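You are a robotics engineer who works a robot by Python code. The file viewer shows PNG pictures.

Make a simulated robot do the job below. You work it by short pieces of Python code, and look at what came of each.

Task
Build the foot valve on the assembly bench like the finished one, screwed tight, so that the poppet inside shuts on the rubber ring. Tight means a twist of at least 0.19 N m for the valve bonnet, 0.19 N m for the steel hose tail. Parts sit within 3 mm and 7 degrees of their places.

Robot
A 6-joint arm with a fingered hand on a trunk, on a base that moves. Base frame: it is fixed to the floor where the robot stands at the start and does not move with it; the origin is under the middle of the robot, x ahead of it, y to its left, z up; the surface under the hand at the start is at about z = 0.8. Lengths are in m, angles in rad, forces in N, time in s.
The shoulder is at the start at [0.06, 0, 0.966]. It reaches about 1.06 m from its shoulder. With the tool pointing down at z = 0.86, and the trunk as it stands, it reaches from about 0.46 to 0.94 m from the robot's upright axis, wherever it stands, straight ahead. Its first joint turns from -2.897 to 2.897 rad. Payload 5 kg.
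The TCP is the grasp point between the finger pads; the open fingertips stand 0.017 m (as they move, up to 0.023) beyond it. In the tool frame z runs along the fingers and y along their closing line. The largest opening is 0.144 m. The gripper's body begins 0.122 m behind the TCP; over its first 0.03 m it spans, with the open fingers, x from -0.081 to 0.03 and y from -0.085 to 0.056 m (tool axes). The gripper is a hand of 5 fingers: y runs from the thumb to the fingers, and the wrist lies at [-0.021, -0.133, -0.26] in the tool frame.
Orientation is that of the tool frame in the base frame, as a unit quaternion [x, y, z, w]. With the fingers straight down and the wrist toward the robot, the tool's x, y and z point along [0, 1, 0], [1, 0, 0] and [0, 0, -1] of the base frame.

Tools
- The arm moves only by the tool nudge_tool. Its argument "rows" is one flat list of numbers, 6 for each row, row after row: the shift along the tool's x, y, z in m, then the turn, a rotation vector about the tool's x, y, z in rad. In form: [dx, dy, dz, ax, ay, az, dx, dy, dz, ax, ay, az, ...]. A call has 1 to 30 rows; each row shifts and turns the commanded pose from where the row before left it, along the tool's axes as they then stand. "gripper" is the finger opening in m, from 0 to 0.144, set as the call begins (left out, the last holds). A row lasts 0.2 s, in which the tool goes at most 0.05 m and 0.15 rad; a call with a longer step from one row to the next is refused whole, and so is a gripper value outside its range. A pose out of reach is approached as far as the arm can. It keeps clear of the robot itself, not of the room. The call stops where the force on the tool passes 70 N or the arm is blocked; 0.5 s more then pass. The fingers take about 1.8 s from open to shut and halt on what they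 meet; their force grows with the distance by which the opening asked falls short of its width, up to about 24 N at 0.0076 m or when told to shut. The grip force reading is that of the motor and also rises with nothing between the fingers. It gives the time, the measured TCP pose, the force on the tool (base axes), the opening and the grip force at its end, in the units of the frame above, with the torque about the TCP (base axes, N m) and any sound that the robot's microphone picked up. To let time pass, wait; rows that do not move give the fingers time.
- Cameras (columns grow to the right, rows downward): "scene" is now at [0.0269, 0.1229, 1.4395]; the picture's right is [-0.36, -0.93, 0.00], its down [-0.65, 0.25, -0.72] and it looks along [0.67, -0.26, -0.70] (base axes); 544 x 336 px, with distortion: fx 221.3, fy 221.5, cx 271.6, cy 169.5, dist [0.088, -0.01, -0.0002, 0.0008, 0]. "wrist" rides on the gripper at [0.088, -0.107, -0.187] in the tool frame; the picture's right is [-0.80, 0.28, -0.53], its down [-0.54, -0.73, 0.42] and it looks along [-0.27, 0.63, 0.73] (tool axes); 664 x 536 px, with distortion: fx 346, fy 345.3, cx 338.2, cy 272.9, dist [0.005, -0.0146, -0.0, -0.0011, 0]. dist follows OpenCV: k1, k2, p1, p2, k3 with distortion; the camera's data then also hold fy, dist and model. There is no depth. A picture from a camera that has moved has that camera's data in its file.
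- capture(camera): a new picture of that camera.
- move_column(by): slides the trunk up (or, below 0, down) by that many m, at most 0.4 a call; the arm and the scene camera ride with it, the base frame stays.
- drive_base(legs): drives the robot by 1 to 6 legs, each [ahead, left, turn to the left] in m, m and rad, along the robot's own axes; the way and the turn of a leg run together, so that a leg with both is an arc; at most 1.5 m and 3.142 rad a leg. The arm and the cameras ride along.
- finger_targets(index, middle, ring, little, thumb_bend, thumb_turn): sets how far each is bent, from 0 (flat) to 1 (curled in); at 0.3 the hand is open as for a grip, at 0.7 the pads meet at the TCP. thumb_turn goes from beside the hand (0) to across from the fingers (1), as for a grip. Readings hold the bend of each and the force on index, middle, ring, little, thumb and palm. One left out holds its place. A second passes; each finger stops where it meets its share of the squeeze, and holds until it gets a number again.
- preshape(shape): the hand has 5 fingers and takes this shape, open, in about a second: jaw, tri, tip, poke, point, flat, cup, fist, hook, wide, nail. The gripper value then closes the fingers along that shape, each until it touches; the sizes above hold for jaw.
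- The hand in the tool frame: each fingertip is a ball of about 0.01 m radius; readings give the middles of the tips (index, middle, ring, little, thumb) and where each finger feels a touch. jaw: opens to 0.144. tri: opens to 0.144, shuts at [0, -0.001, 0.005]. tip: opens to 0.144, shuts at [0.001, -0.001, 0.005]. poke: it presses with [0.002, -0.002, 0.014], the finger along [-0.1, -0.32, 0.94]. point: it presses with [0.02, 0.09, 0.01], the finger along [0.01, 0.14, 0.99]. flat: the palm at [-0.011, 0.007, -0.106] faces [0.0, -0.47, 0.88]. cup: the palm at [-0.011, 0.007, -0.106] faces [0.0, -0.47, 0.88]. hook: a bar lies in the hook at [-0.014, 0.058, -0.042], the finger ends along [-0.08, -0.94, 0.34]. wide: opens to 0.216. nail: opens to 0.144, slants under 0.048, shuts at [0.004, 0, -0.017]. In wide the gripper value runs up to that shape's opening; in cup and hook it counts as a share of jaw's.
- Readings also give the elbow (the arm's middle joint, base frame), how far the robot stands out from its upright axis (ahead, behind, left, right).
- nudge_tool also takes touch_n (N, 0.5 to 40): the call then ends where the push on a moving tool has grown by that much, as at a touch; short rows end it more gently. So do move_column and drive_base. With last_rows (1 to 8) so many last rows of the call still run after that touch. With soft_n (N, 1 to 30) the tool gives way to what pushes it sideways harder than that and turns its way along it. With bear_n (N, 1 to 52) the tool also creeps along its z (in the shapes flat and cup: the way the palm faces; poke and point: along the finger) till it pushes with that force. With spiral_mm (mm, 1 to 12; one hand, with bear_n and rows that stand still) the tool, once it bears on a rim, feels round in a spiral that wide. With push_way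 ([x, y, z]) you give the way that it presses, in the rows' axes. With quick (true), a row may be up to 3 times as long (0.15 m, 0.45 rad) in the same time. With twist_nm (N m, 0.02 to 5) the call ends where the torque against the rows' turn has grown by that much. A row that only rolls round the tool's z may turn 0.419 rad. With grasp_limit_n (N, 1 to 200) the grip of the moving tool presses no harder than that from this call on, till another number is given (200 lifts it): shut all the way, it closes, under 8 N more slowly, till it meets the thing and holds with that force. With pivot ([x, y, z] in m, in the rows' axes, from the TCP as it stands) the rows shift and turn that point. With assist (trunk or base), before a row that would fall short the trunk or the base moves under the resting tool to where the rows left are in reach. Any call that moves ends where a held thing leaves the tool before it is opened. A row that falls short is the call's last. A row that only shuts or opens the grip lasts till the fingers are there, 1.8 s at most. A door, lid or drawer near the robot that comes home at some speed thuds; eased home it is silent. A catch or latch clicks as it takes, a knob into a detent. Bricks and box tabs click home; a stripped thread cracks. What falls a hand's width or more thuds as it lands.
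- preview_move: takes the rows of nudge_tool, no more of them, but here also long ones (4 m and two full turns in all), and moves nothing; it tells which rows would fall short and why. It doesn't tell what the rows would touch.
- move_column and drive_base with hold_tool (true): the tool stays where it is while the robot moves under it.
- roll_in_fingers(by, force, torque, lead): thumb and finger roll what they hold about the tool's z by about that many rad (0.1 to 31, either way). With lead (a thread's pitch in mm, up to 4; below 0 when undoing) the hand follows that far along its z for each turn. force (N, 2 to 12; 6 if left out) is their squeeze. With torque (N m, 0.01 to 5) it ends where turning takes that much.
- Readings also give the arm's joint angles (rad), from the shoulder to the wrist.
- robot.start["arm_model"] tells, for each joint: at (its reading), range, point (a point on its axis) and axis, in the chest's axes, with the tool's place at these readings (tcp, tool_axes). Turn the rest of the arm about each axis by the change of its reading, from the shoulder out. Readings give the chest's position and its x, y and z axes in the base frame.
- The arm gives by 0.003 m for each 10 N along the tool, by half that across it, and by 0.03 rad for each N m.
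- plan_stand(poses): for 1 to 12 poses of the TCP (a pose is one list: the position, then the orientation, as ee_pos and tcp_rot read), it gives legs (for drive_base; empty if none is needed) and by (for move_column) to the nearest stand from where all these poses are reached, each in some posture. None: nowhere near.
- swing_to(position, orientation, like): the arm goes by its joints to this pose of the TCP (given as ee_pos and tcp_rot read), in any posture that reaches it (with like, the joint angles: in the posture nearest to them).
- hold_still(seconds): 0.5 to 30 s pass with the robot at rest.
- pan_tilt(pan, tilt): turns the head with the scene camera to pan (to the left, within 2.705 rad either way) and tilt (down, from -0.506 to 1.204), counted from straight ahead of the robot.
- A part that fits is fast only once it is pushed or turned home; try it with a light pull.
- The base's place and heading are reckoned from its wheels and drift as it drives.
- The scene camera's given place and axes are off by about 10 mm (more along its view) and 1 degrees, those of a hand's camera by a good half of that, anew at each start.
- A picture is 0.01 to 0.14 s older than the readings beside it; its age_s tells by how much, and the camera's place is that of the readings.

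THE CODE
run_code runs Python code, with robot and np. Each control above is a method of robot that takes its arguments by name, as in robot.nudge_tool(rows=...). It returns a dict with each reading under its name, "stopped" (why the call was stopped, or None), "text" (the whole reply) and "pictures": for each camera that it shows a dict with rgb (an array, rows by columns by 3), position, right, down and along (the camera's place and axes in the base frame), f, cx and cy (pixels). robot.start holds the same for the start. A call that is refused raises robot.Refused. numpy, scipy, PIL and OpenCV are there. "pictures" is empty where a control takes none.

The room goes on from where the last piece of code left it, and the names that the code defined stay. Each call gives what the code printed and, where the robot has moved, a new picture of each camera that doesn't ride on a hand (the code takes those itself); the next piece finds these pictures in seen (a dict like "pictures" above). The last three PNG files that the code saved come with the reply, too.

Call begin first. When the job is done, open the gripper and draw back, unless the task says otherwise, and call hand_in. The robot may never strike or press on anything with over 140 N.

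Request:
begin()

```text
The code runs in /workdir/runs/start0.
clock: 0.0
ee_pos: [0.5381, 0.038, 1.1227]
tcp_rot: [0.707, 0.707, 0.001, 0.0]
contact_force: [0.3, 0.0, -0.2]
wrist_torque: [-0.02, -0.01, -0.01]
grip_width: 0.1434
gripper_force: 0.0
shape: jaw
bend: [0.3, 0.3, 0.3, 0.3, 0.3, 0.97]
finger forces: [0.1, 0.0, 0.1, 0.1, 0.0, 0.0]
fingertips: [[0.0093, 0.0804, 0.0049], [-0.016, 0.0817, 0.006], [-0.039, 0.0828, -0.0005], [-0.0614, 0.0796, -0.0263], [0.0006, -0.0839, 0.0031]]
joint angles: [-0.049, -0.288, 0.0, 1.789, -0.354, 1.168, -0.262]
elbow: [-0.0036, -0.0036, 1.3178]
trunk travel left (down, up): [-0.375, 0.215]
robot x, y, heading: [0.0029, 0.0037, 0.003]
stands out: [0.645, 0.319, 0.319, 0.319]
chest position: [0.0009, 0.0013, 0.9661]
chest axes: [[1.0, 0.0, -0.0004], [0.0, 1.0, -0.0004], [0.0004, 0.0004, 1.0]]
head pan, tilt: [-0.37, 0.773]
at 0 s; pictures: scene
```

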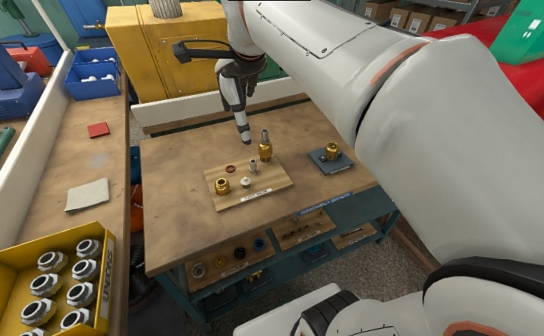

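```python
import numpy as np, cv2
from PIL import Image
print(robot.start.keys())
for k,v in robot.start.items():
    if k!='pictures' and k!='text': print(k, v)
r=robot.capture(camera='wrist')
print(r['text'])
p=r['pictures']['wrist']
print({k:v for k,v in p.items() if k!='rgb'})
Image.fromarray(p['rgb']).save('w.png')
s=robot.start['pictures']['scene']
print({k:v for k,v in s.items() if k!='rgb'})
Image.fromarray(s['rgb'][110:240,180:380]).resize((1200,780),Image.BICUBIC).save('s.png')
```

```text
dict_keys(['stopped', 'text', 'clock', 'ee_pos', 'tcp_rot', 'contact_force', 'wrist_torque', 'grip_width', 'gripper_force', 'shape', 'bend', 'finger forces', 'fingertips', 'joint angles', 'elbow', 'trunk travel left (down, up)', 'robot x, y, heading', 'stands out', 'chest position', 'chest axes', 'head pan, tilt', 'pictures', 'arm_model'])
stopped None
clock 0.0
ee_pos [0.5381, 0.038, 1.1227]
tcp_rot [0.707, 0.707, 0.001, 0.0]
contact_force [0.3, 0.0, -0.2]
wrist_torque [-0.02, -0.01, -0.01]
grip_width 0.1434
gripper_force 0.0
shape jaw
bend [0.3, 0.3, 0.3, 0.3, 0.3, 0.97]
finger forces [0.1, 0.0, 0.1, 0.1, 0.0, 0.0]
fingertips [[0.0093, 0.0804, 0.0049], [-0.016, 0.0817, 0.006], [-0.039, 0.0828, -0.0005], [-0.0614, 0.0796, -0.0263], [0.0006, -0.0839, 0.0031]]
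joint angles [-0.049, -0.288, 0.0, 1.789, -0.354, 1.168, -0.262]
elbow [-0.0036, -0.0036, 1.3178]
trunk travel left (down, up) [-0.375, 0.215]
robot x, y, heading [0.0029, 0.0037, 0.003]
stands out [0.645, 0.319, 0.319, 0.319]
chest position [0.0009, 0.0013, 0.9661]
chest axes [[1.0, 0.0, -0.0004], [0.0, 1.0, -0.0004], [0.0004, 0.0004, 1.0]]
head pan, tilt [-0.37, 0.773]
arm_model {'at': [-0.04817, -0.28728, 0.0, 1.78826, -0.35378, 1.16815, -0.26215], 'range': [[-2.86234, 2.86234], [-1.46608, 2.05949], [0.0, 0.0], [0.03491, 2.56563], [-2.86234, 2.86234], [-2.86234, 2.86234], [-3.00197, 3.00197]], 'point': [[0.0597, -0.0004, -0.1714], [0.0596, -0.0004, 0.0003], [0.0296, -0.0019, 0.102], [-0.0031, -0.0036, 0.3506], [0.125, 0.0025, 0.3988], [0.4029, 0.0159, 0.4184], [0.4451, 0.016, 0.3625]], 'axis': [[0.0004, 0.0004, -1.0], [-0.0481, 0.9988, 0.0004], [0.0, 0.0, 0.0], [-0.0481, 0.9988, 0.0004], [0.9964, 0.048, 0.0701], [0.4803, 0.8365, -0.2638], [0.6021, 0.0004, -0.7984]], 'slides': [False, False, False, False, False, False, False], 'tcp': [0.5364, 0.0374, 0.1582], 'tool_axes': [[-0.0001, 1.0, 0.0005], [1.0, 0.0001, 0.0004], [0.0004, 0.0005, -1.0]]}
taken
{'position': array([0.4304, 0.1256, 1.3102]), 'right': array([ 0.2847, -0.7953,  0.5353]), 'down': array([-0.7249, -0.544 , -0.4227]), 'along': array([ 0.6273, -0.2678, -0.7313]), 'f': 346.0, 'cx': 338.2, 'cy': 272.9, 'fy': 345.3, 'dist': array([ 0.005 , -0.0146, -0.    , -0.0011,  0.    ]), 'model': 'radial', 'age_s': 0.052}
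{'position': array([0.0269, 0.1229, 1.4395]), 'right': array([-3.622e-01, -9.321e-01,  6.000e-04]), 'down': array([-0.6516,  0.2528, -0.7152]), 'along': array([ 0.6665, -0.2594, -0.6989]), 'f': 221.3, 'cx': 271.6, 'cy': 169.5, 'fy': 221.5, 'dist': array([ 0.088 , -0.01  , -0.0002,  0.0008,  0.    ]), 'model': 'radial', 'age_s': 0.054}
at 0 s; pictures: w.png, s.png
```

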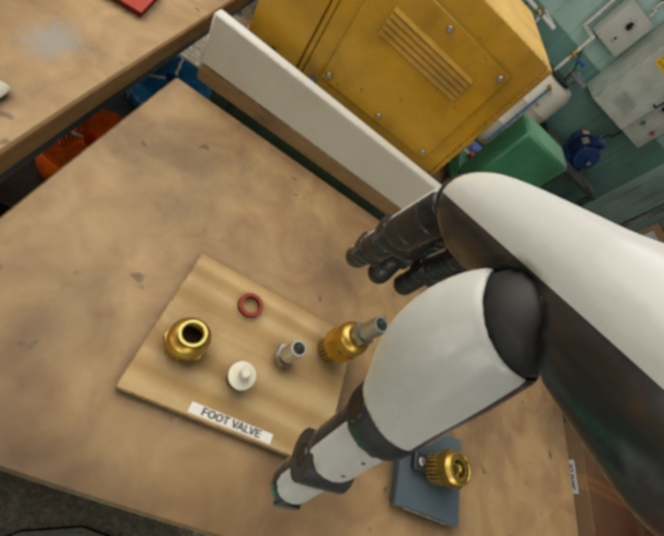

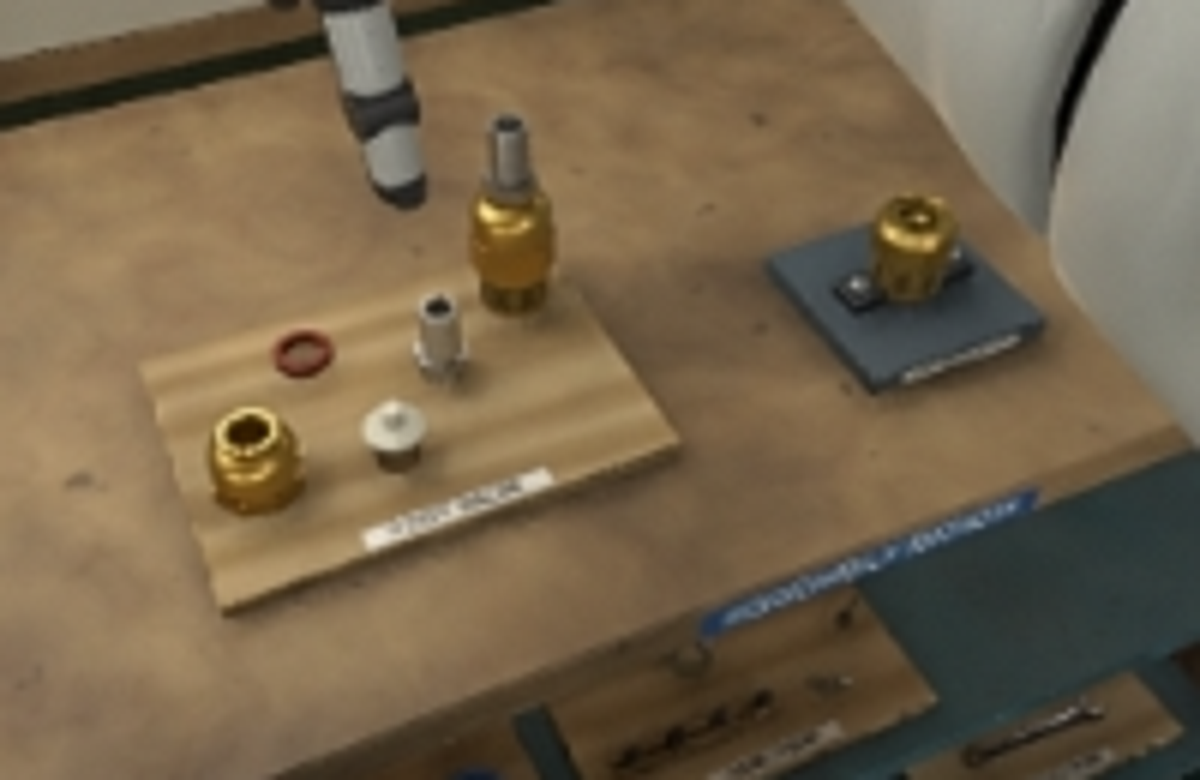

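```python
from scipy.spatial.transform import Rotation as R
import pickle, time
ST={'r':robot.start}
def upd(r):
    if 'ee_pos' in r: ST['r']=r
    return r
def pose():
    r=ST['r']; return np.array(r['ee_pos']), R.from_quat(r['tcp_rot'])
def Kd(p):
    return np.array([[p['f'],0,p['cx']],[0,p.get('fy',p['f']),p['cy']],[0,0,1.]]), np.array(p['dist'],float)
def Rc(p): return np.array([p['right'],p['down'],p['along']],float).T
def ray(p,uv):
    K,d=Kd(p)
    n=cv2.undistortPoints(np.array([[uv]],float),K,d)[0,0]
    v=Rc(p)@np.array([n[0],n[1],1.]); return np.array(p['position'],float), v/np.linalg.norm(v)
def onz(p,uv,z):
    o,v=ray(p,uv); return o+v*(z-o[2])/v[2]
def proj(p,X):
    K,d=Kd(p); X=np.atleast_2d(np.array(X,float))
    Xc=(X-np.array(p['position']))@Rc(p)
    return cv2.projectPoints(Xc,np.zeros(3),np.zeros(3),K,d)[0][:,0]
def tri(obs):
    A=np.zeros((3,3));b=np.zeros(3)
    for p,uv in obs:
        o,v=ray(p,uv); M=np.eye(3)-np.outer(v,v); A+=M;b+=M@o
    X=np.linalg.solve(A,b)
    return X,[np.round(proj(p,X)[0]-uv,1) for p,uv in obs]
PICS={}
def cap(name,cam='wrist',save=True):
    p=robot.capture(camera=cam)['pictures'][cam]
    p['ee']=np.array(ST['r']['ee_pos']); p['q']=np.array(ST['r']['tcp_rot'])
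    PICS[name]=p
    if save: Image.fromarray(p['rgb']).save(name+'.png')
    return p
def crop(p,box,name,scale=None,grid=True):
    x0,y0,x1,y1=[int(round(b)) for b in box]
    x0=max(x0,0);y0=max(y0,0);x1=min(x1,p['rgb'].shape[1]);y1=min(y1,p['rgb'].shape[0])
    if scale is None: scale=max(1,int(1000/max(x1-x0,y1-y0)))
    im=cv2.resize(p['rgb'][y0:y1,x0:x1],None,fx=scale,fy=scale,interpolation=cv2.INTER_CUBIC)
    im=np.ascontiguousarray(im)
    if grid:
        st=10 if max(x1-x0,y1-y0)<=160 else (20 if max(x1-x0,y1-y0)<=320 else 50)
        for x in range((x0//st+1)*st,x1,st):
            X=int((x-x0+0.5)*scale); cv2.line(im,(X,0),(X,8),(0,255,255),1); cv2.putText(im,str(x),(X-12,20),0,0.4,(0,255,255),1)
        for y in range((y0//st+1)*st,y1,st):
            Y=int((y-y0+0.5)*scale); cv2.line(im,(0,Y),(8,Y),(0,255,255),1); cv2.putText(im,str(y),(10,Y+4),0,0.4,(0,255,255),1)
    if name: Image.fromarray(im).save(name+'.png')
    return im
w0=p; s0=s
PICS['w0']=w0;PICS['s0']=s0
def sc(u,v): return (180+u/6-0.5,110+v/6-0.5)
for n,a,b in [('ring',(250,305),sc(303,353)),('bonnet top',(193,332),sc(248,430)),('poppet',(243,373),sc(395,412)),('tail',(298,348),sc(438,305)),('fin',(381,324),sc(508,124)),('body',(457,469),sc(915,210)),('c1',(203,254),sc(138,365)),('c2',(117,386),sc(222,608))]:
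    print(n,tri([(w0,a),(s0,b)]))
```

```text
ring (array([0.7062796 , 0.05189713, 0.7981762 ]), [array([4.6, 2.3]), array([-1.9,  0.7])])
bonnet top (array([0.60398798, 0.10459485, 0.84520592]), [array([5.8, 3.4]), array([-2.4,  0.6])])
poppet (array([0.59179463, 0.0176769 , 0.83679707]), [array([6.7, 2.8]), array([-2.4,  1.1])])
tail (array([ 0.6577721 , -0.03456107,  0.85335333]), [array([5.2, 1.6]), array([-1.8,  1.1])])
fin (array([ 0.71987351, -0.11106413,  0.93574755]), [array([4. , 0.3]), array([-1. ,  1.1])])
body (array([ 0.6104649 , -0.36449434,  0.86834759]), [array([5.6, 0.1]), array([-1.2,  1.8])])
c1 (array([0.74184138, 0.15848733, 0.79460877]), [array([3.9, 3.1]), array([-2. ,  0.2])])
c2 (array([0.51792257, 0.14419767, 0.79784715]), [array([5.7, 3.2]), array([-2.3,  0.5])])
at 0 s; pictures: none, as the robot has not moved
```

```python
R0=R.from_matrix(np.array([[0,1,0],[1,0,0],[0,0,-1.]]).T)
def Ryaw(a): return R.from_rotvec([0,0,a])*R0
def rows_to(pos,rot=None,step=0.04,astep=0.12,start=None,nmin=1):
    p0,r0=start if start is not None else pose()
    pos=np.array(pos,float); rot=r0 if rot is None else rot
    dr=(r0.inv()*rot).as_rotvec()
    n=int(max(nmin,np.ceil(np.linalg.norm(pos-p0)/step),np.ceil(np.linalg.norm(dr)/astep)))
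    rows=[];cur=r0
    for i in range(n):
        rows.append(list(cur.inv().apply((pos-p0)/n))+list(dr/n))
        cur=cur*R.from_rotvec(dr/n)
    return rows
def flat(rows): return [float(x) for r in rows for x in r]
def brief(r):
    print('t',r.get('clock'),'pos',r.get('ee_pos'),'q',r.get('tcp_rot'),'F',r.get('contact_force'),'T',r.get('wrist_torque'),'w',r.get('grip_width'),'gf',r.get('gripper_force'),'ff',r.get('finger forces'),'stop:',r.get('stopped'))
def nudge(rows,quiet=False,**kw):
    r=upd(robot.nudge_tool(rows=flat(rows),**kw))
    if not quiet: brief(r)
    return r
def goto(pos,rot=None,step=0.04,astep=0.12,quiet=False,**kw):
    rows=rows_to(pos,rot,step,astep)
    for i in range(0,len(rows),30):
        r=nudge(rows[i:i+30],quiet=True,**kw)
        if r['stopped']: break
    if not quiet: brief(r)
    return r
r=goto([0.58,0.06,1.0],R0)
print(r['text'])
print(r['pictures'].keys())
p=cap('w1')
```

```text
t 1.9 pos [0.5802, 0.0638, 0.998] q [0.707, 0.707, 0.001, 0.0] F [-1.2, 0.1, 0.8] T [0.02, 0.04, 0.01] w 0.1438 gf 0.1 ff [0.1, 0.1, 0.1, 0.0, 0.0, 0.1] stop: None
clock: 1.9
ee_pos: [0.5802, 0.0638, 0.998]
tcp_rot: [0.707, 0.707, 0.001, 0.0]
contact_force: [-1.2, 0.1, 0.8]
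wrist_torque: [0.02, 0.04, 0.01]
grip_width: 0.1438
gripper_force: 0.1
shape: jaw
bend: [0.3, 0.3, 0.3, 0.3, 0.3, 0.97]
finger forces: [0.1, 0.1, 0.1, 0.0, 0.0, 0.1]
fingertips: [[0.0093, 0.0804, 0.0049], [-0.016, 0.0817, 0.006], [-0.039, 0.0828, -0.0005], [-0.0614, 0.0796, -0.0263], [0.0006, -0.0839, 0.0031]]
joint angles: [-0.103, -0.166, 0.0, 1.983, -0.305, 0.796, -0.049]
elbow: [0.0418, -0.0019, 1.3253]
joints allow a turn about the tool's z of: [2.269, -2.094]
trunk travel left (down, up): [-0.375, 0.215]
robot x, y, heading: [0.0029, 0.0037, 0.003]
stands out: [0.687, 0.319, 0.319, 0.319]
chest position: [0.001, 0.0014, 0.9661]
chest axes: [[1.0, 0.0, -0.0006], [0.0, 1.0, -0.0005], [0.0006, 0.0005, 1.0]]
head pan, tilt: [-0.37, 0.773]
dict_keys([])
at 2 s; pictures: scene, w1.png
```

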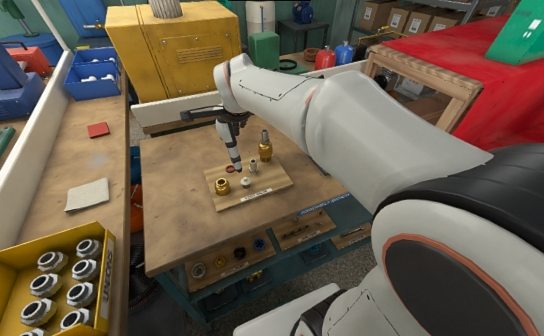

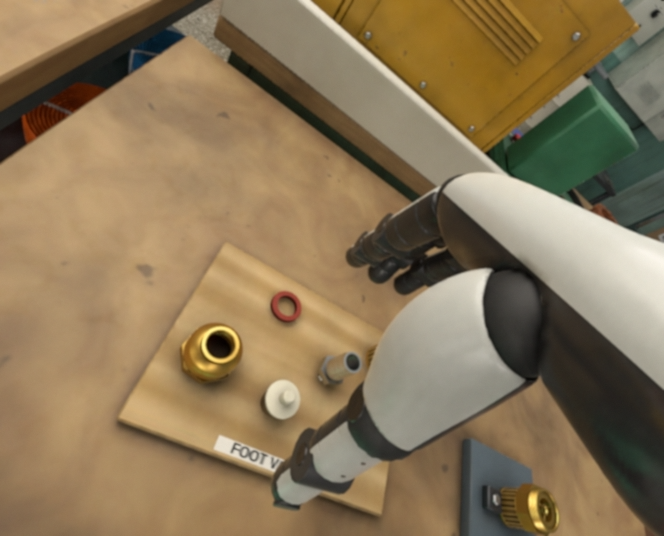

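```python
views=[('c1',[0.62,0.02,0.99],0.6),('c2',[0.64,0.0,0.99],1.2),('c3',[0.66,-0.03,0.99],0.0),('c4',[0.62,0.0,0.99],-0.6),('c5',[0.62,0.02,0.99],-1.2)]
for n,pos,a in views:
    pv=robot.preview_move(rows=flat(rows_to(pos,Ryaw(a),step=0.2,astep=0.5)))
    print(pv['text'])
```

```text
every row is in reach
fingertips at the last pose, as now bent (base frame): [[0.68, 0.069, 0.988], [0.695, 0.049, 0.987], [0.709, 0.031, 0.993], [0.719, 0.011, 1.019], [0.55, -0.031, 0.99]]
every row is in reach
fingertips at the last pose, as now bent (base frame): [[0.659, 0.075, 0.988], [0.683, 0.067, 0.986], [0.705, 0.059, 0.992], [0.724, 0.048, 1.018], [0.608, -0.081, 0.99]]
every row is in reach
fingertips at the last pose, as now bent (base frame): [[0.739, -0.025, 0.988], [0.74, -0.05, 0.987], [0.741, -0.073, 0.993], [0.738, -0.095, 1.019], [0.575, -0.034, 0.99]]
every row is in reach
fingertips at the last pose, as now bent (base frame): [[0.69, -0.042, 0.988], [0.677, -0.064, 0.987], [0.665, -0.083, 0.993], [0.65, -0.099, 1.019], [0.55, 0.043, 0.99]]
every row is in reach
fingertips at the last pose, as now bent (base frame): [[0.656, -0.056, 0.988], [0.633, -0.066, 0.987], [0.612, -0.076, 0.993], [0.591, -0.081, 1.019], [0.588, 0.093, 0.99]]
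at 2 s; pictures: scene
```

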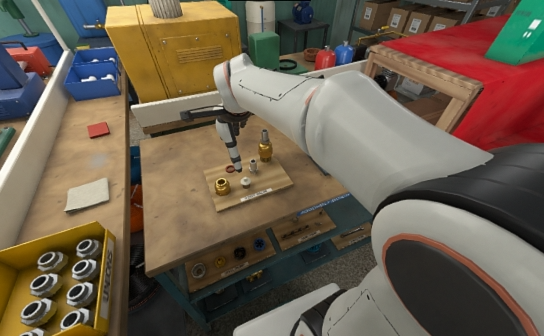

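```python
for n,pos,a in views:
    r=goto(pos,Ryaw(a))
    cap(n,save=False)
def mosaic(names,out,cols=2):
    ims=[PICS[n]['rgb'] if isinstance(n,str) else n for n in names]
    while len(ims)%cols: ims.append(np.zeros_like(ims[0]))
    Image.fromarray(np.vstack([np.hstack(ims[i:i+cols]) for i in range(0,len(ims),cols)])).save(out+'.png')
mosaic(['c1','c2','c3','c4','c5'],'m')
```

```text
t 3.9 pos [0.6191, 0.0152, 0.993] q [0.465, 0.885, -0.001, 0.001] F [0.2, 0.2, -0.4] T [0.01, -0.02, -0.03] w 0.1438 gf 0.0 ff [0.0, 0.0, 0.0, 0.0, 0.0, 0.1] stop: None
t 5.4 pos [0.6384, -0.0004, 0.9898] q [0.186, 0.983, 0.0, -0.003] F [-0.9, -0.2, -0.8] T [0.03, -0.04, 0.01] w 0.1438 gf 0.1 ff [0.1, 0.0, 0.0, 0.0, 0.1, 0.0] stop: None
t 7.8 pos [0.6612, -0.0282, 0.9895] q [0.709, 0.705, 0.002, -0.002] F [0.1, -0.9, 0.6] T [0.01, 0.01, 0.0] w 0.1438 gf 0.1 ff [0.1, 0.1, 0.1, 0.0, 0.0, 0.0] stop: None
t 9.3 pos [0.6185, -0.0014, 0.991] q [0.883, 0.469, 0.0, 0.004] F [-0.5, -0.1, -1.8] T [0.0, 0.03, 0.01] w 0.1438 gf 0.2 ff [0.0, 0.0, 0.1, 0.0, 0.0, 0.1] stop: None
t 11.0 pos [0.6201, 0.0201, 0.9902] q [0.983, 0.183, -0.001, -0.001] F [-0.1, -0.1, -0.3] T [0.01, 0.0, 0.0] w 0.1438 gf 0.2 ff [0.0, 0.0, 0.1, 0.1, 0.1, 0.1] stop: None
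at 11 s; pictures: scene, m.png
```

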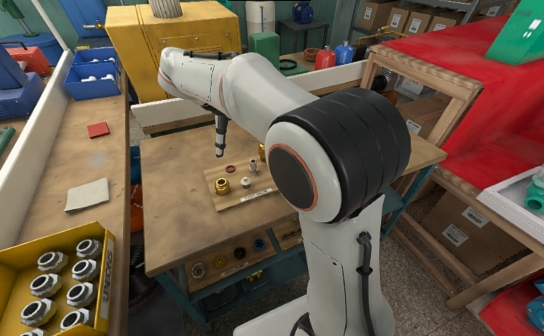

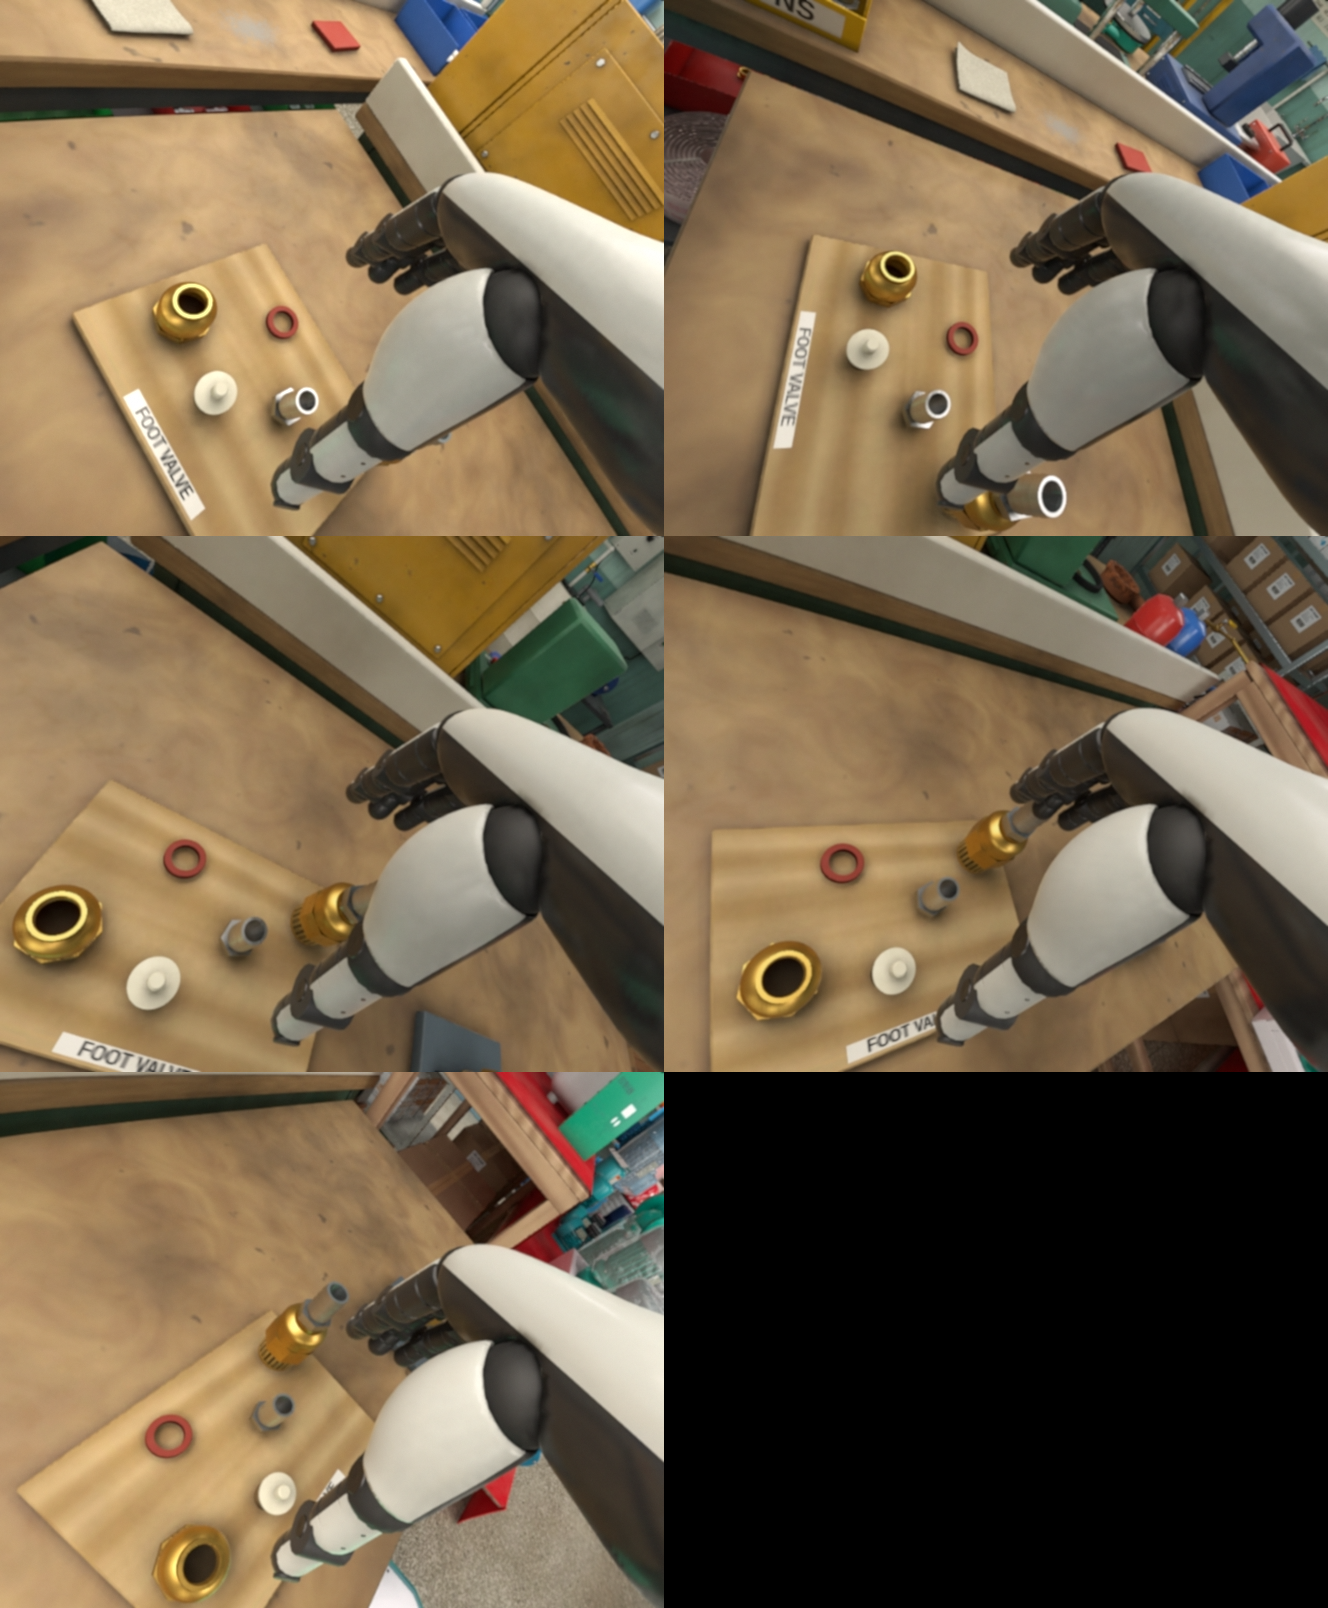

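```python
goto([0.62,0.0,1.02],Ryaw(-0.3))
goto([0.64,-0.36,1.02],Ryaw(0.0))
cap('b0',save=False)
goto([0.66,-0.40,0.94],Ryaw(0.0)); cap('b1',save=False)
goto([0.62,-0.42,0.94],Ryaw(-0.7)); cap('b2',save=False)
goto([0.57,-0.38,0.94],Ryaw(-1.4)); cap('b3',save=False)
mosaic(['b0','b1','b2','b3'],'m')
```

```text
t 13.2 pos [0.6199, 0.0008, 1.0178] q [0.804, 0.595, -0.001, 0.002] F [-0.3, 0.1, -0.4] T [0.02, -0.03, -0.02] w 0.1438 gf 0.0 ff [0.1, 0.1, 0.0, 0.0, 0.0, 0.1] stop: None
t 16.3 pos [0.6417, -0.3608, 1.0215] q [0.707, 0.707, 0.0, -0.001] F [0.1, -0.5, -0.5] T [0.0, -0.02, -0.02] w 0.1438 gf 0.0 ff [0.0, 0.0, 0.1, 0.0, 0.1, 0.0] stop: None
t 17.4 pos [0.6595, -0.4007, 0.9386] q [0.707, 0.707, 0.0, -0.002] F [-0.5, 0.1, 0.5] T [0.02, -0.02, -0.04] w 0.1438 gf 0.1 ff [0.0, 0.0, 0.0, 0.0, 0.0, 0.0] stop: None
t 19.6 pos [0.6199, -0.4187, 0.9394] q [0.907, 0.422, 0.001, 0.001] F [-0.3, 0.1, 0.8] T [0.02, -0.02, 0.01] w 0.1438 gf 0.1 ff [0.1, 0.1, 0.0, 0.0, 0.0, 0.1] stop: None
t 21.2 pos [0.5682, -0.3799, 0.94] q [0.997, 0.083, 0.003, 0.004] F [0.2, 0.3, 0.2] T [0.0, -0.03, 0.0] w 0.1438 gf 0.0 ff [0.0, 0.1, 0.1, 0.0, 0.1, 0.1] stop: None
at 21 s; pictures: scene, m.png
```

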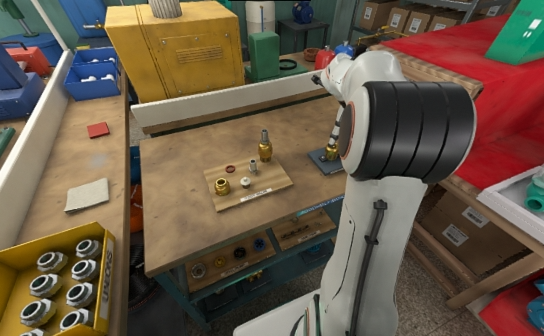

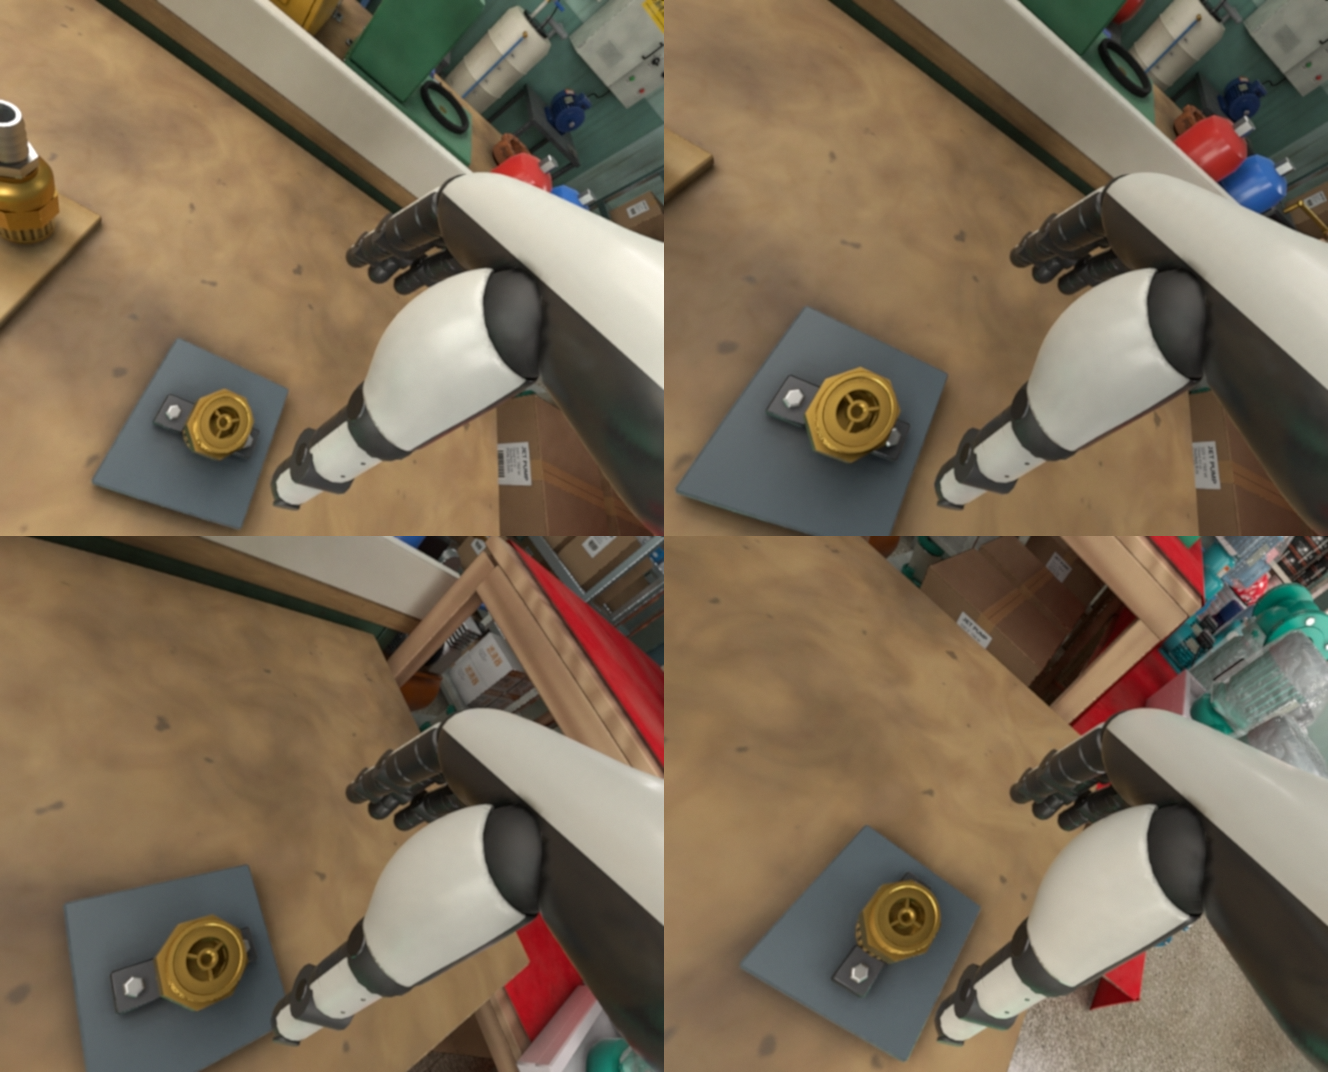

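```python
a=crop(PICS['b1'],(130,350,250,470),None,scale=6)
b=crop(PICS['b2'],(140,365,260,485),None,scale=6)
c=crop(PICS['b3'],(175,325,295,445),None,scale=6)
d=crop(PICS['b0'],(160,365,280,485),None,scale=6)
mosaic([a,b,c,d],'m')
a=crop(PICS['b0'],(0,90,160,250),None,scale=5)
b=crop(PICS['c5'],(230,190,390,350),None,scale=5)
mosaic([a,b],'m2')
```

```text
at 21 s; pictures: m.png, m2.png
```

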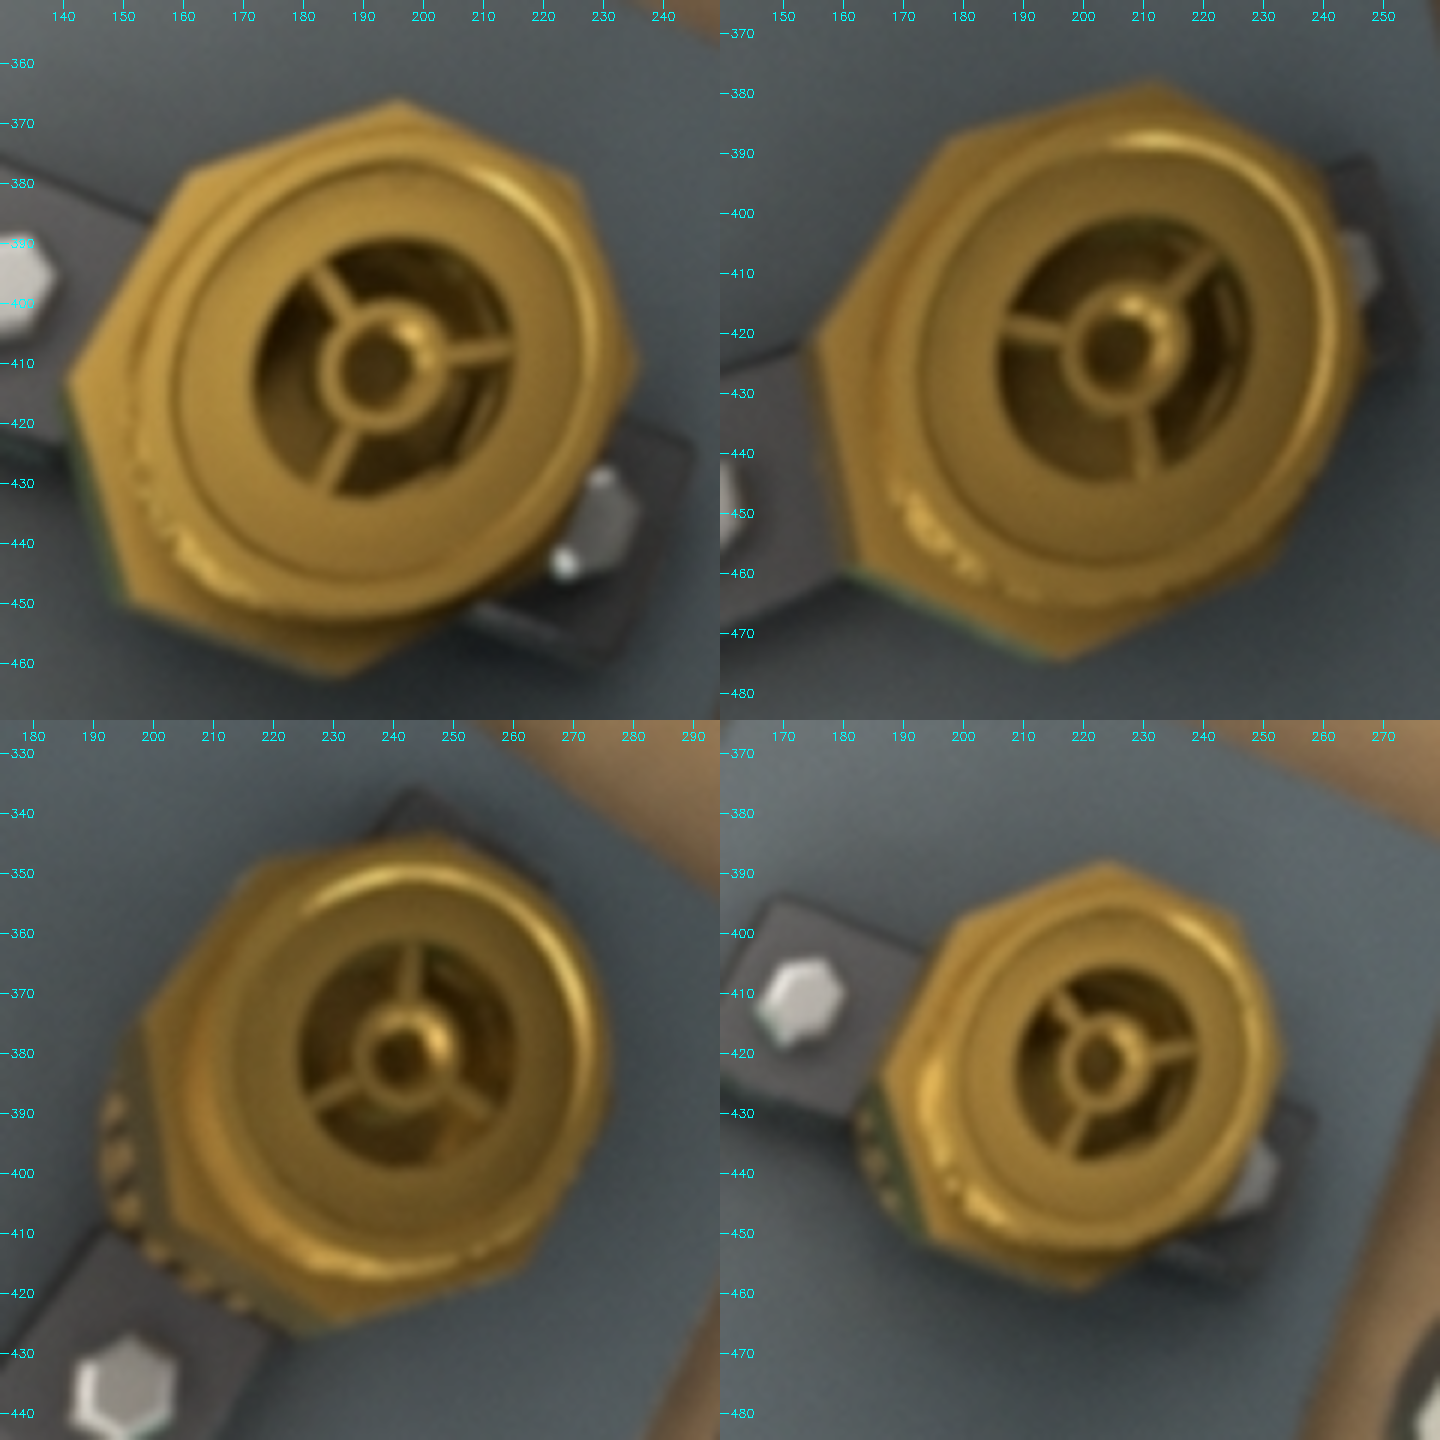

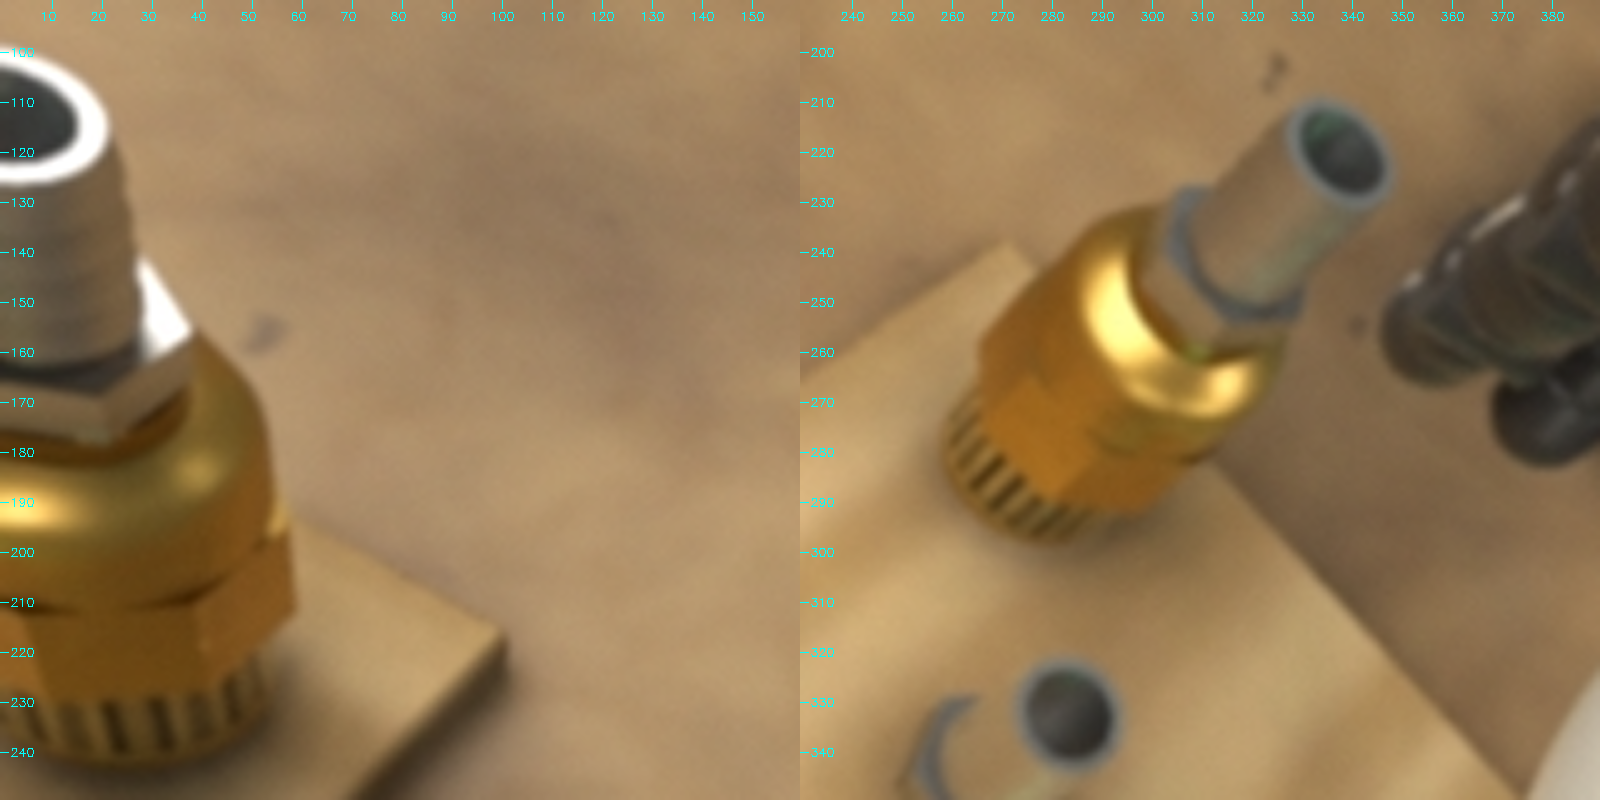

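```python
from scipy.optimize import least_squares
handmask=np.zeros((536,664),np.uint8)
cv2.fillPoly(handmask,[np.array([(335,255),(380,205),(460,160),(520,165),(664,225),(664,536),(640,536),(535,395),(410,470),(350,505),(290,520),(260,500),(290,430),(350,385),(370,320),(390,295),(360,285)])],255)
def ortho(p,z,x0,x1,y0,y1,res):
    xs=np.arange(x1,x0,-res); ys=np.arange(y1,y0,-res)
    X,Y=np.meshgrid(xs,ys,indexing='ij')
    P=np.stack([X,Y,np.full_like(X,z)],-1).reshape(-1,3)
    Xc=(P-np.array(p['position']))@Rc(p)
    K,d=Kd(p)
    n=Xc[:,:2]/Xc[:,2:]; r2=(n**2).sum(1)
    rad=1+d[0]*r2+d[1]*r2**2
    xd=n[:,0]*rad+2*d[2]*n[:,0]*n[:,1]+d[3]*(r2+2*n[:,0]**2)
    yd=n[:,1]*rad+d[2]*(r2+2*n[:,1]**2)+2*d[3]*n[:,0]*n[:,1]
    u=(K[0,0]*xd+K[0,2]); v=(K[1,1]*yd+K[1,2])
    bad=(Xc[:,2]<0.02)|(r2>2.5); u[bad]=-100
    u=u.reshape(X.shape).astype(np.float32); v=v.reshape(X.shape).astype(np.float32)
    im=cv2.remap(p['rgb'],u,v,cv2.INTER_CUBIC)
    m=cv2.remap(255-handmask,u,v,cv2.INTER_NEAREST) if p['rgb'].shape[0]==536 else None
    return im,m,u,v
names=['w0','w1','c1','c2','c3','c4','c5','b0','b1','b2','b3']
PICS['w0']['ee']=np.array(robot.start['ee_pos']);PICS['w0']['q']=np.array(robot.start['tcp_rot'])
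box=(0.45,1.05,-0.65,0.45)
O={n:ortho(PICS[n],0.795,*box,0.001) for n in names}
mosaic([O[n][0][::2,::2] for n in names],'m',cols=3)
```

```text
at 21 s; pictures: m.png
```

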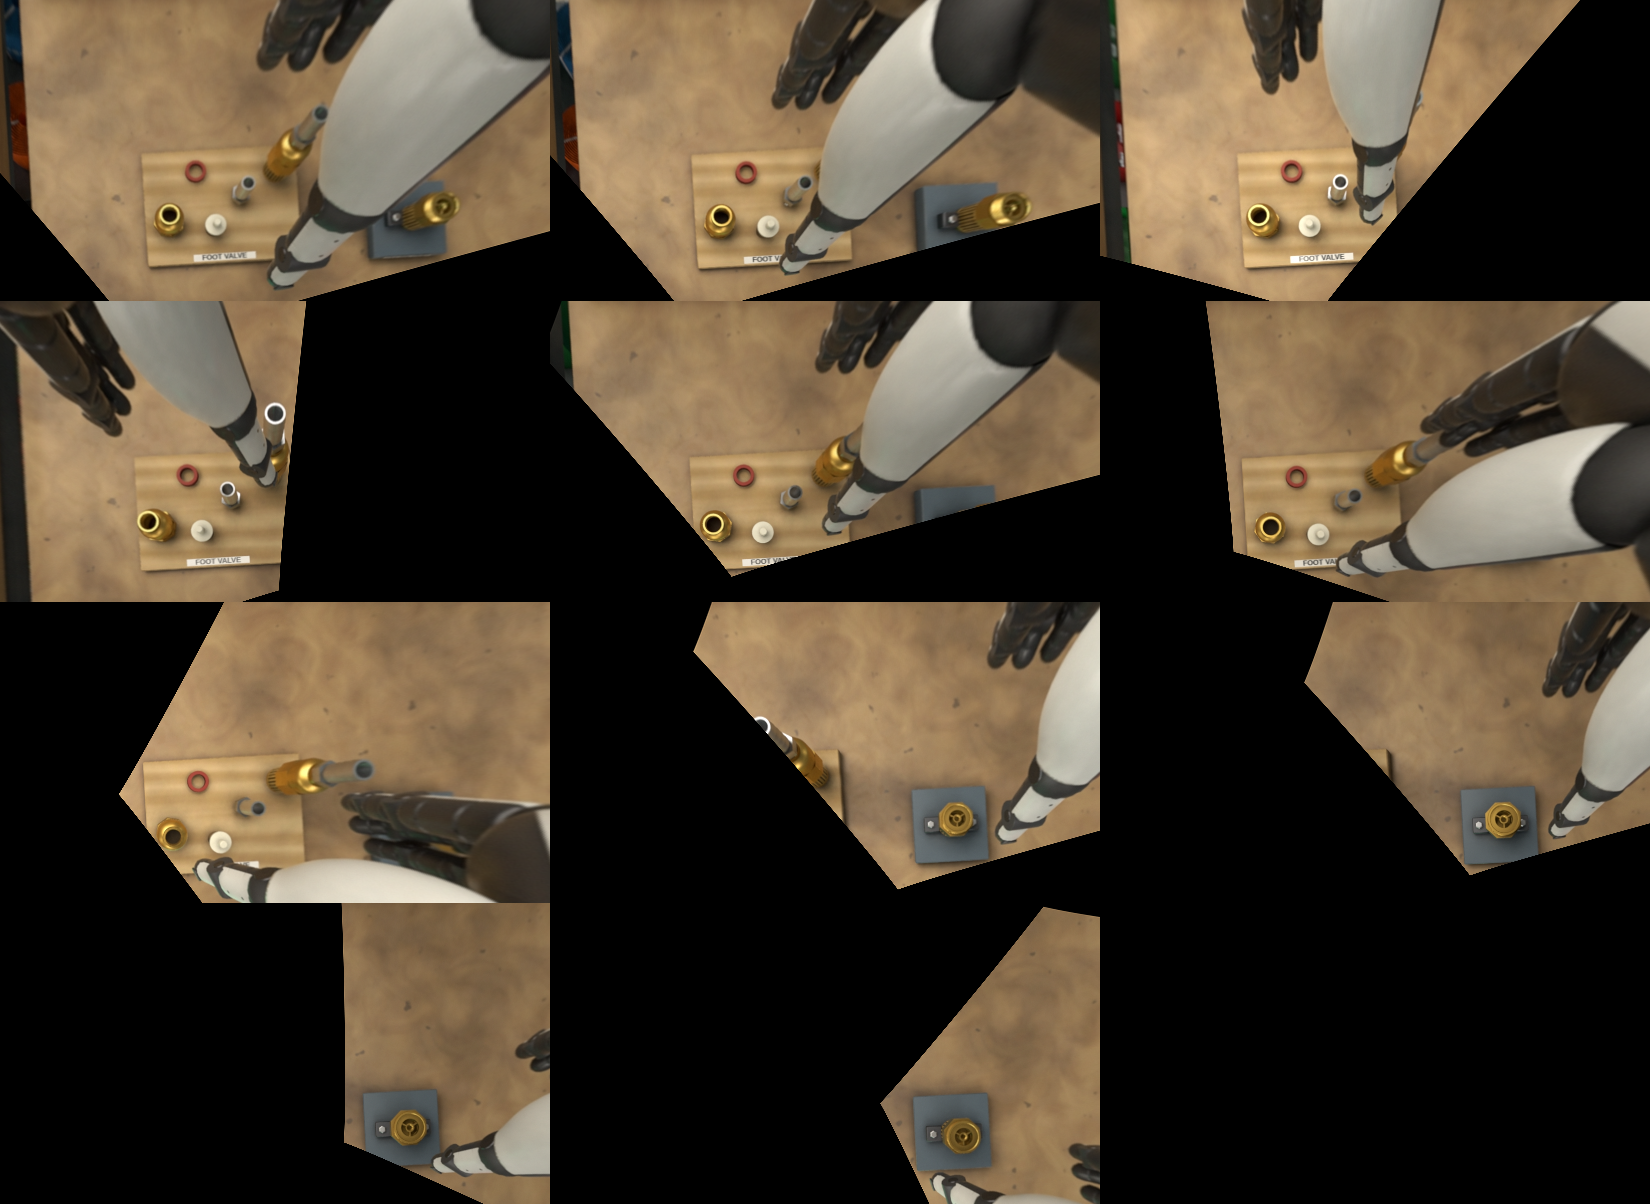

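```python
def hp(im):
    g=np.log(cv2.cvtColor(im,cv2.COLOR_RGB2GRAY).astype(np.float32)+10)
    return cv2.GaussianBlur(g,(0,0),1.3)-cv2.GaussianBlur(g,(0,0),7)
def getmatches(names,O,S=20,H=24):
    HP={n:hp(O[n][0]) for n in names}
    MK={}
    for n in names:
        m=O[n][1].copy()
        # exclude board, fixture, tall things
        def rect(xa,xb,ya,yb): m[int((box[1]-xb)*1000):int((box[1]-xa)*1000),int((box[3]-yb)*1000):int((box[3]-ya)*1000)]=0
        rect(0.50,0.77,-0.18,0.19); rect(0.52,0.71,-0.47,-0.26); rect(0.45,1.05,0.38,0.45)
        hsv=cv2.cvtColor(O[n][0],cv2.COLOR_RGB2HSV)
        m[(hsv[...,1]>175)|(hsv[...,1]<35)]=0
        MK[n]=cv2.erode(m,np.ones((7,7),np.uint8))
    out=[]
    for i,a in enumerate(names):
        for b in names[i+1:]:
            for r_ in range(H+S,600-H-S,40):
                for c_ in range(H+S,1100-H-S,40):
                    if MK[a][r_-H:r_+H+1,c_-H:c_+H+1].min()==0 or MK[b][r_-H-8:r_+H+9,c_-H-8:c_+H+9].min()==0: continue
                    T=HP[a][r_-H:r_+H+1,c_-H:c_+H+1]; I=HP[b][r_-H-S:r_+H+S+1,c_-H-S:c_+H+S+1]
                    res=cv2.matchTemplate(I,T,cv2.TM_CCOEFF_NORMED)
                    _,mx,_,(x,y)=cv2.minMaxLoc(res)
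                    if mx<0.8 or x in(0,2*S) or y in (0,2*S): continue
                    dx=0.5*(res[y,x-1]-res[y,x+1])/(res[y,x-1]-2*mx+res[y,x+1]); dy=0.5*(res[y-1,x]-res[y+1,x])/(res[y-1,x]-2*mx+res[y+1,x])
                    rb=r_+y-S+dy; cb=c_+x-S+dx
                    def uv(n,r,c): return (float(cv2.getRectSubPix(O[n][2],(1,1),(float(c),float(r)))[0,0]),float(cv2.getRectSubPix(O[n][3],(1,1),(float(c),float(r)))[0,0]))
                    out.append((a,uv(a,r_,c_),b,uv(b,rb,cb),mx))
    return out
M=getmatches(names,O)
print(len(M))
def corr(p,th):
    q=dict(p); Rm=Rc(p); 
    U,_,Vt=np.linalg.svd(Rm); Rm=U@Vt
    Rn=Rm@R.from_rotvec(th[3:6]).as_matrix()
    q['position']=np.array(p['position'])+Rm@th[:3]
    q['right'],q['down'],q['along']=Rn.T
    return q
def nrm(p,uv):
    K,d=Kd(p); n=cv2.undistortPoints(np.array([[uv]],float),K,d)[0,0]; return np.array([n[0],n[1],1.])
def fit(M,names,th0=None):
    NA=np.array([nrm(PICS[m[0]],m[1]) for m in M]); NB=np.array([nrm(PICS[m[2]],m[3]) for m in M])
    ia=np.array([names.index(m[0]) for m in M]); ib=np.array([names.index(m[2]) for m in M])
    def res(th):
        C=[corr(PICS[n],th) for n in names]
        Ps=np.array([c['position'] for c in C]); Rs=np.array([Rc(c) for c in C])
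        def hit(N,i):
            v=np.einsum('nij,nj->ni',Rs[i],N); o=Ps[i]; t=(th[6]-o[:,2])/v[:,2]
            return (o+v*t[:,None])[:,:2],t
        (A,ta),(B,tb)=hit(NA,ia),hit(NB,ib)
        w=0.35/np.sqrt((ta**2+tb**2)/2)
        return np.concatenate([((A-B)*w[:,None]).ravel()*1000,th[:3]/0.006,th[3:6]/0.01])
    s=least_squares(res,np.array([0,0,0,0,0,0,0.795]) if th0 is None else th0,loss='soft_l1',f_scale=0.5,x_scale=0.001)
    e=s.fun[:-6]; J=s.jac
    print('th',np.round(s.x,5),'med err',np.median(np.abs(e)),'rms',e.std()); print('sd',np.round(np.sqrt(np.diag(np.linalg.inv(J.T@J)))*0.5,5))
    return s.x,e.reshape(-1,2)
TH,e=fit(M,names)
from collections import defaultdict
D=defaultdict(list)
for m,ee in zip(M,e): D[(m[0],m[2])].append(ee)
for k,v in D.items(): print(k,len(v),np.round(np.median(v,0),2))
```

```text
955
th [-0.00577  0.00361  0.00477 -0.00731 -0.00561 -0.00217  0.78827] med err 0.6030911794935906 rms 0.9201825411322485
sd [0.00258 0.00211 0.00355 0.0002  0.00024 0.00016 0.00487]
('w0', 'w1') 56 [ 1.28 -0.38]
('w0', 'c1') 40 [-0.72 -0.89]
('w0', 'c2') 12 [ 1.17 -0.41]
('w0', 'c3') 58 [ 0.64 -0.59]
('w0', 'c4') 35 [ 0.34 -0.91]
('w0', 'c5') 14 [0.34 0.05]
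('w0', 'b0') 10 [ 0.92 -0.35]
('w0', 'b2') 1 [1.13 0.06]
('w0', 'b3') 10 [ 1.49 -0.03]
('w1', 'c1') 35 [-2.08 -0.52]
('w1', 'c2') 9 [0.05 0.25]
('w1', 'c3') 45 [-0.72 -0.39]
('w1', 'c4') 22 [-1.32 -0.73]
('w1', 'c5') 4 [-1.12  1.07]
('w1', 'b0') 4 [-0.64 -0.1 ]
('w1', 'b2') 2 [-1.38  2.07]
('w1', 'b3') 6 [-0.93  1.84]
('c1', 'c2') 15 [1.58 0.95]
('c1', 'c3') 24 [ 1.62 -0.11]
('c1', 'c4') 6 [ 1.39 -1.05]
('c1', 'c5') 9 [ 0.87 -0.89]
('c1', 'b0') 8 [ 1.18 -1.46]
('c1', 'b1') 9 [ 0.31 -0.94]
('c1', 'b2') 6 [ 1.7 -1. ]
('c2', 'c4') 2 [-0.44 -1.54]
('c2', 'c5') 2 [-1.22  0.3 ]
('c2', 'b0') 2 [-0.26 -0.54]
('c2', 'b1') 2 [-1.87 -0.27]
('c3', 'c4') 39 [-0.46 -0.49]
('c3', 'c5') 23 [-0.69  0.87]
('c3', 'b0') 14 [0.15 0.12]
('c3', 'b1') 4 [-1.07 -0.03]
('c3', 'b2') 5 [-0.56  1.65]
('c3', 'b3') 10 [0.08 1.51]
('c4', 'c5') 38 [-0.51  1.57]
('c4', 'b0') 37 [0.37 1.  ]
('c4', 'b1') 25 [-1.07  1.28]
('c4', 'b2') 1 [-0.06  2.05]
('c5', 'b0') 58 [ 0.62 -0.47]
('c5', 'b1') 53 [-0.5  -0.08]
('c5', 'b2') 40 [0.23 0.18]
('c5', 'b3') 22 [0.33 0.12]
('b0', 'b1') 55 [-0.99  0.36]
('b0', 'b2') 27 [-0.02  0.48]
('b0', 'b3') 5 [ 0.39 -0.19]
('b1', 'b2') 24 [ 0.99 -0.43]
('b1', 'b3') 3 [ 1.15 -1.26]
('b2', 'b3') 24 [ 0.47 -0.23]
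at 21 s; pictures: none, as the robot has not moved
```

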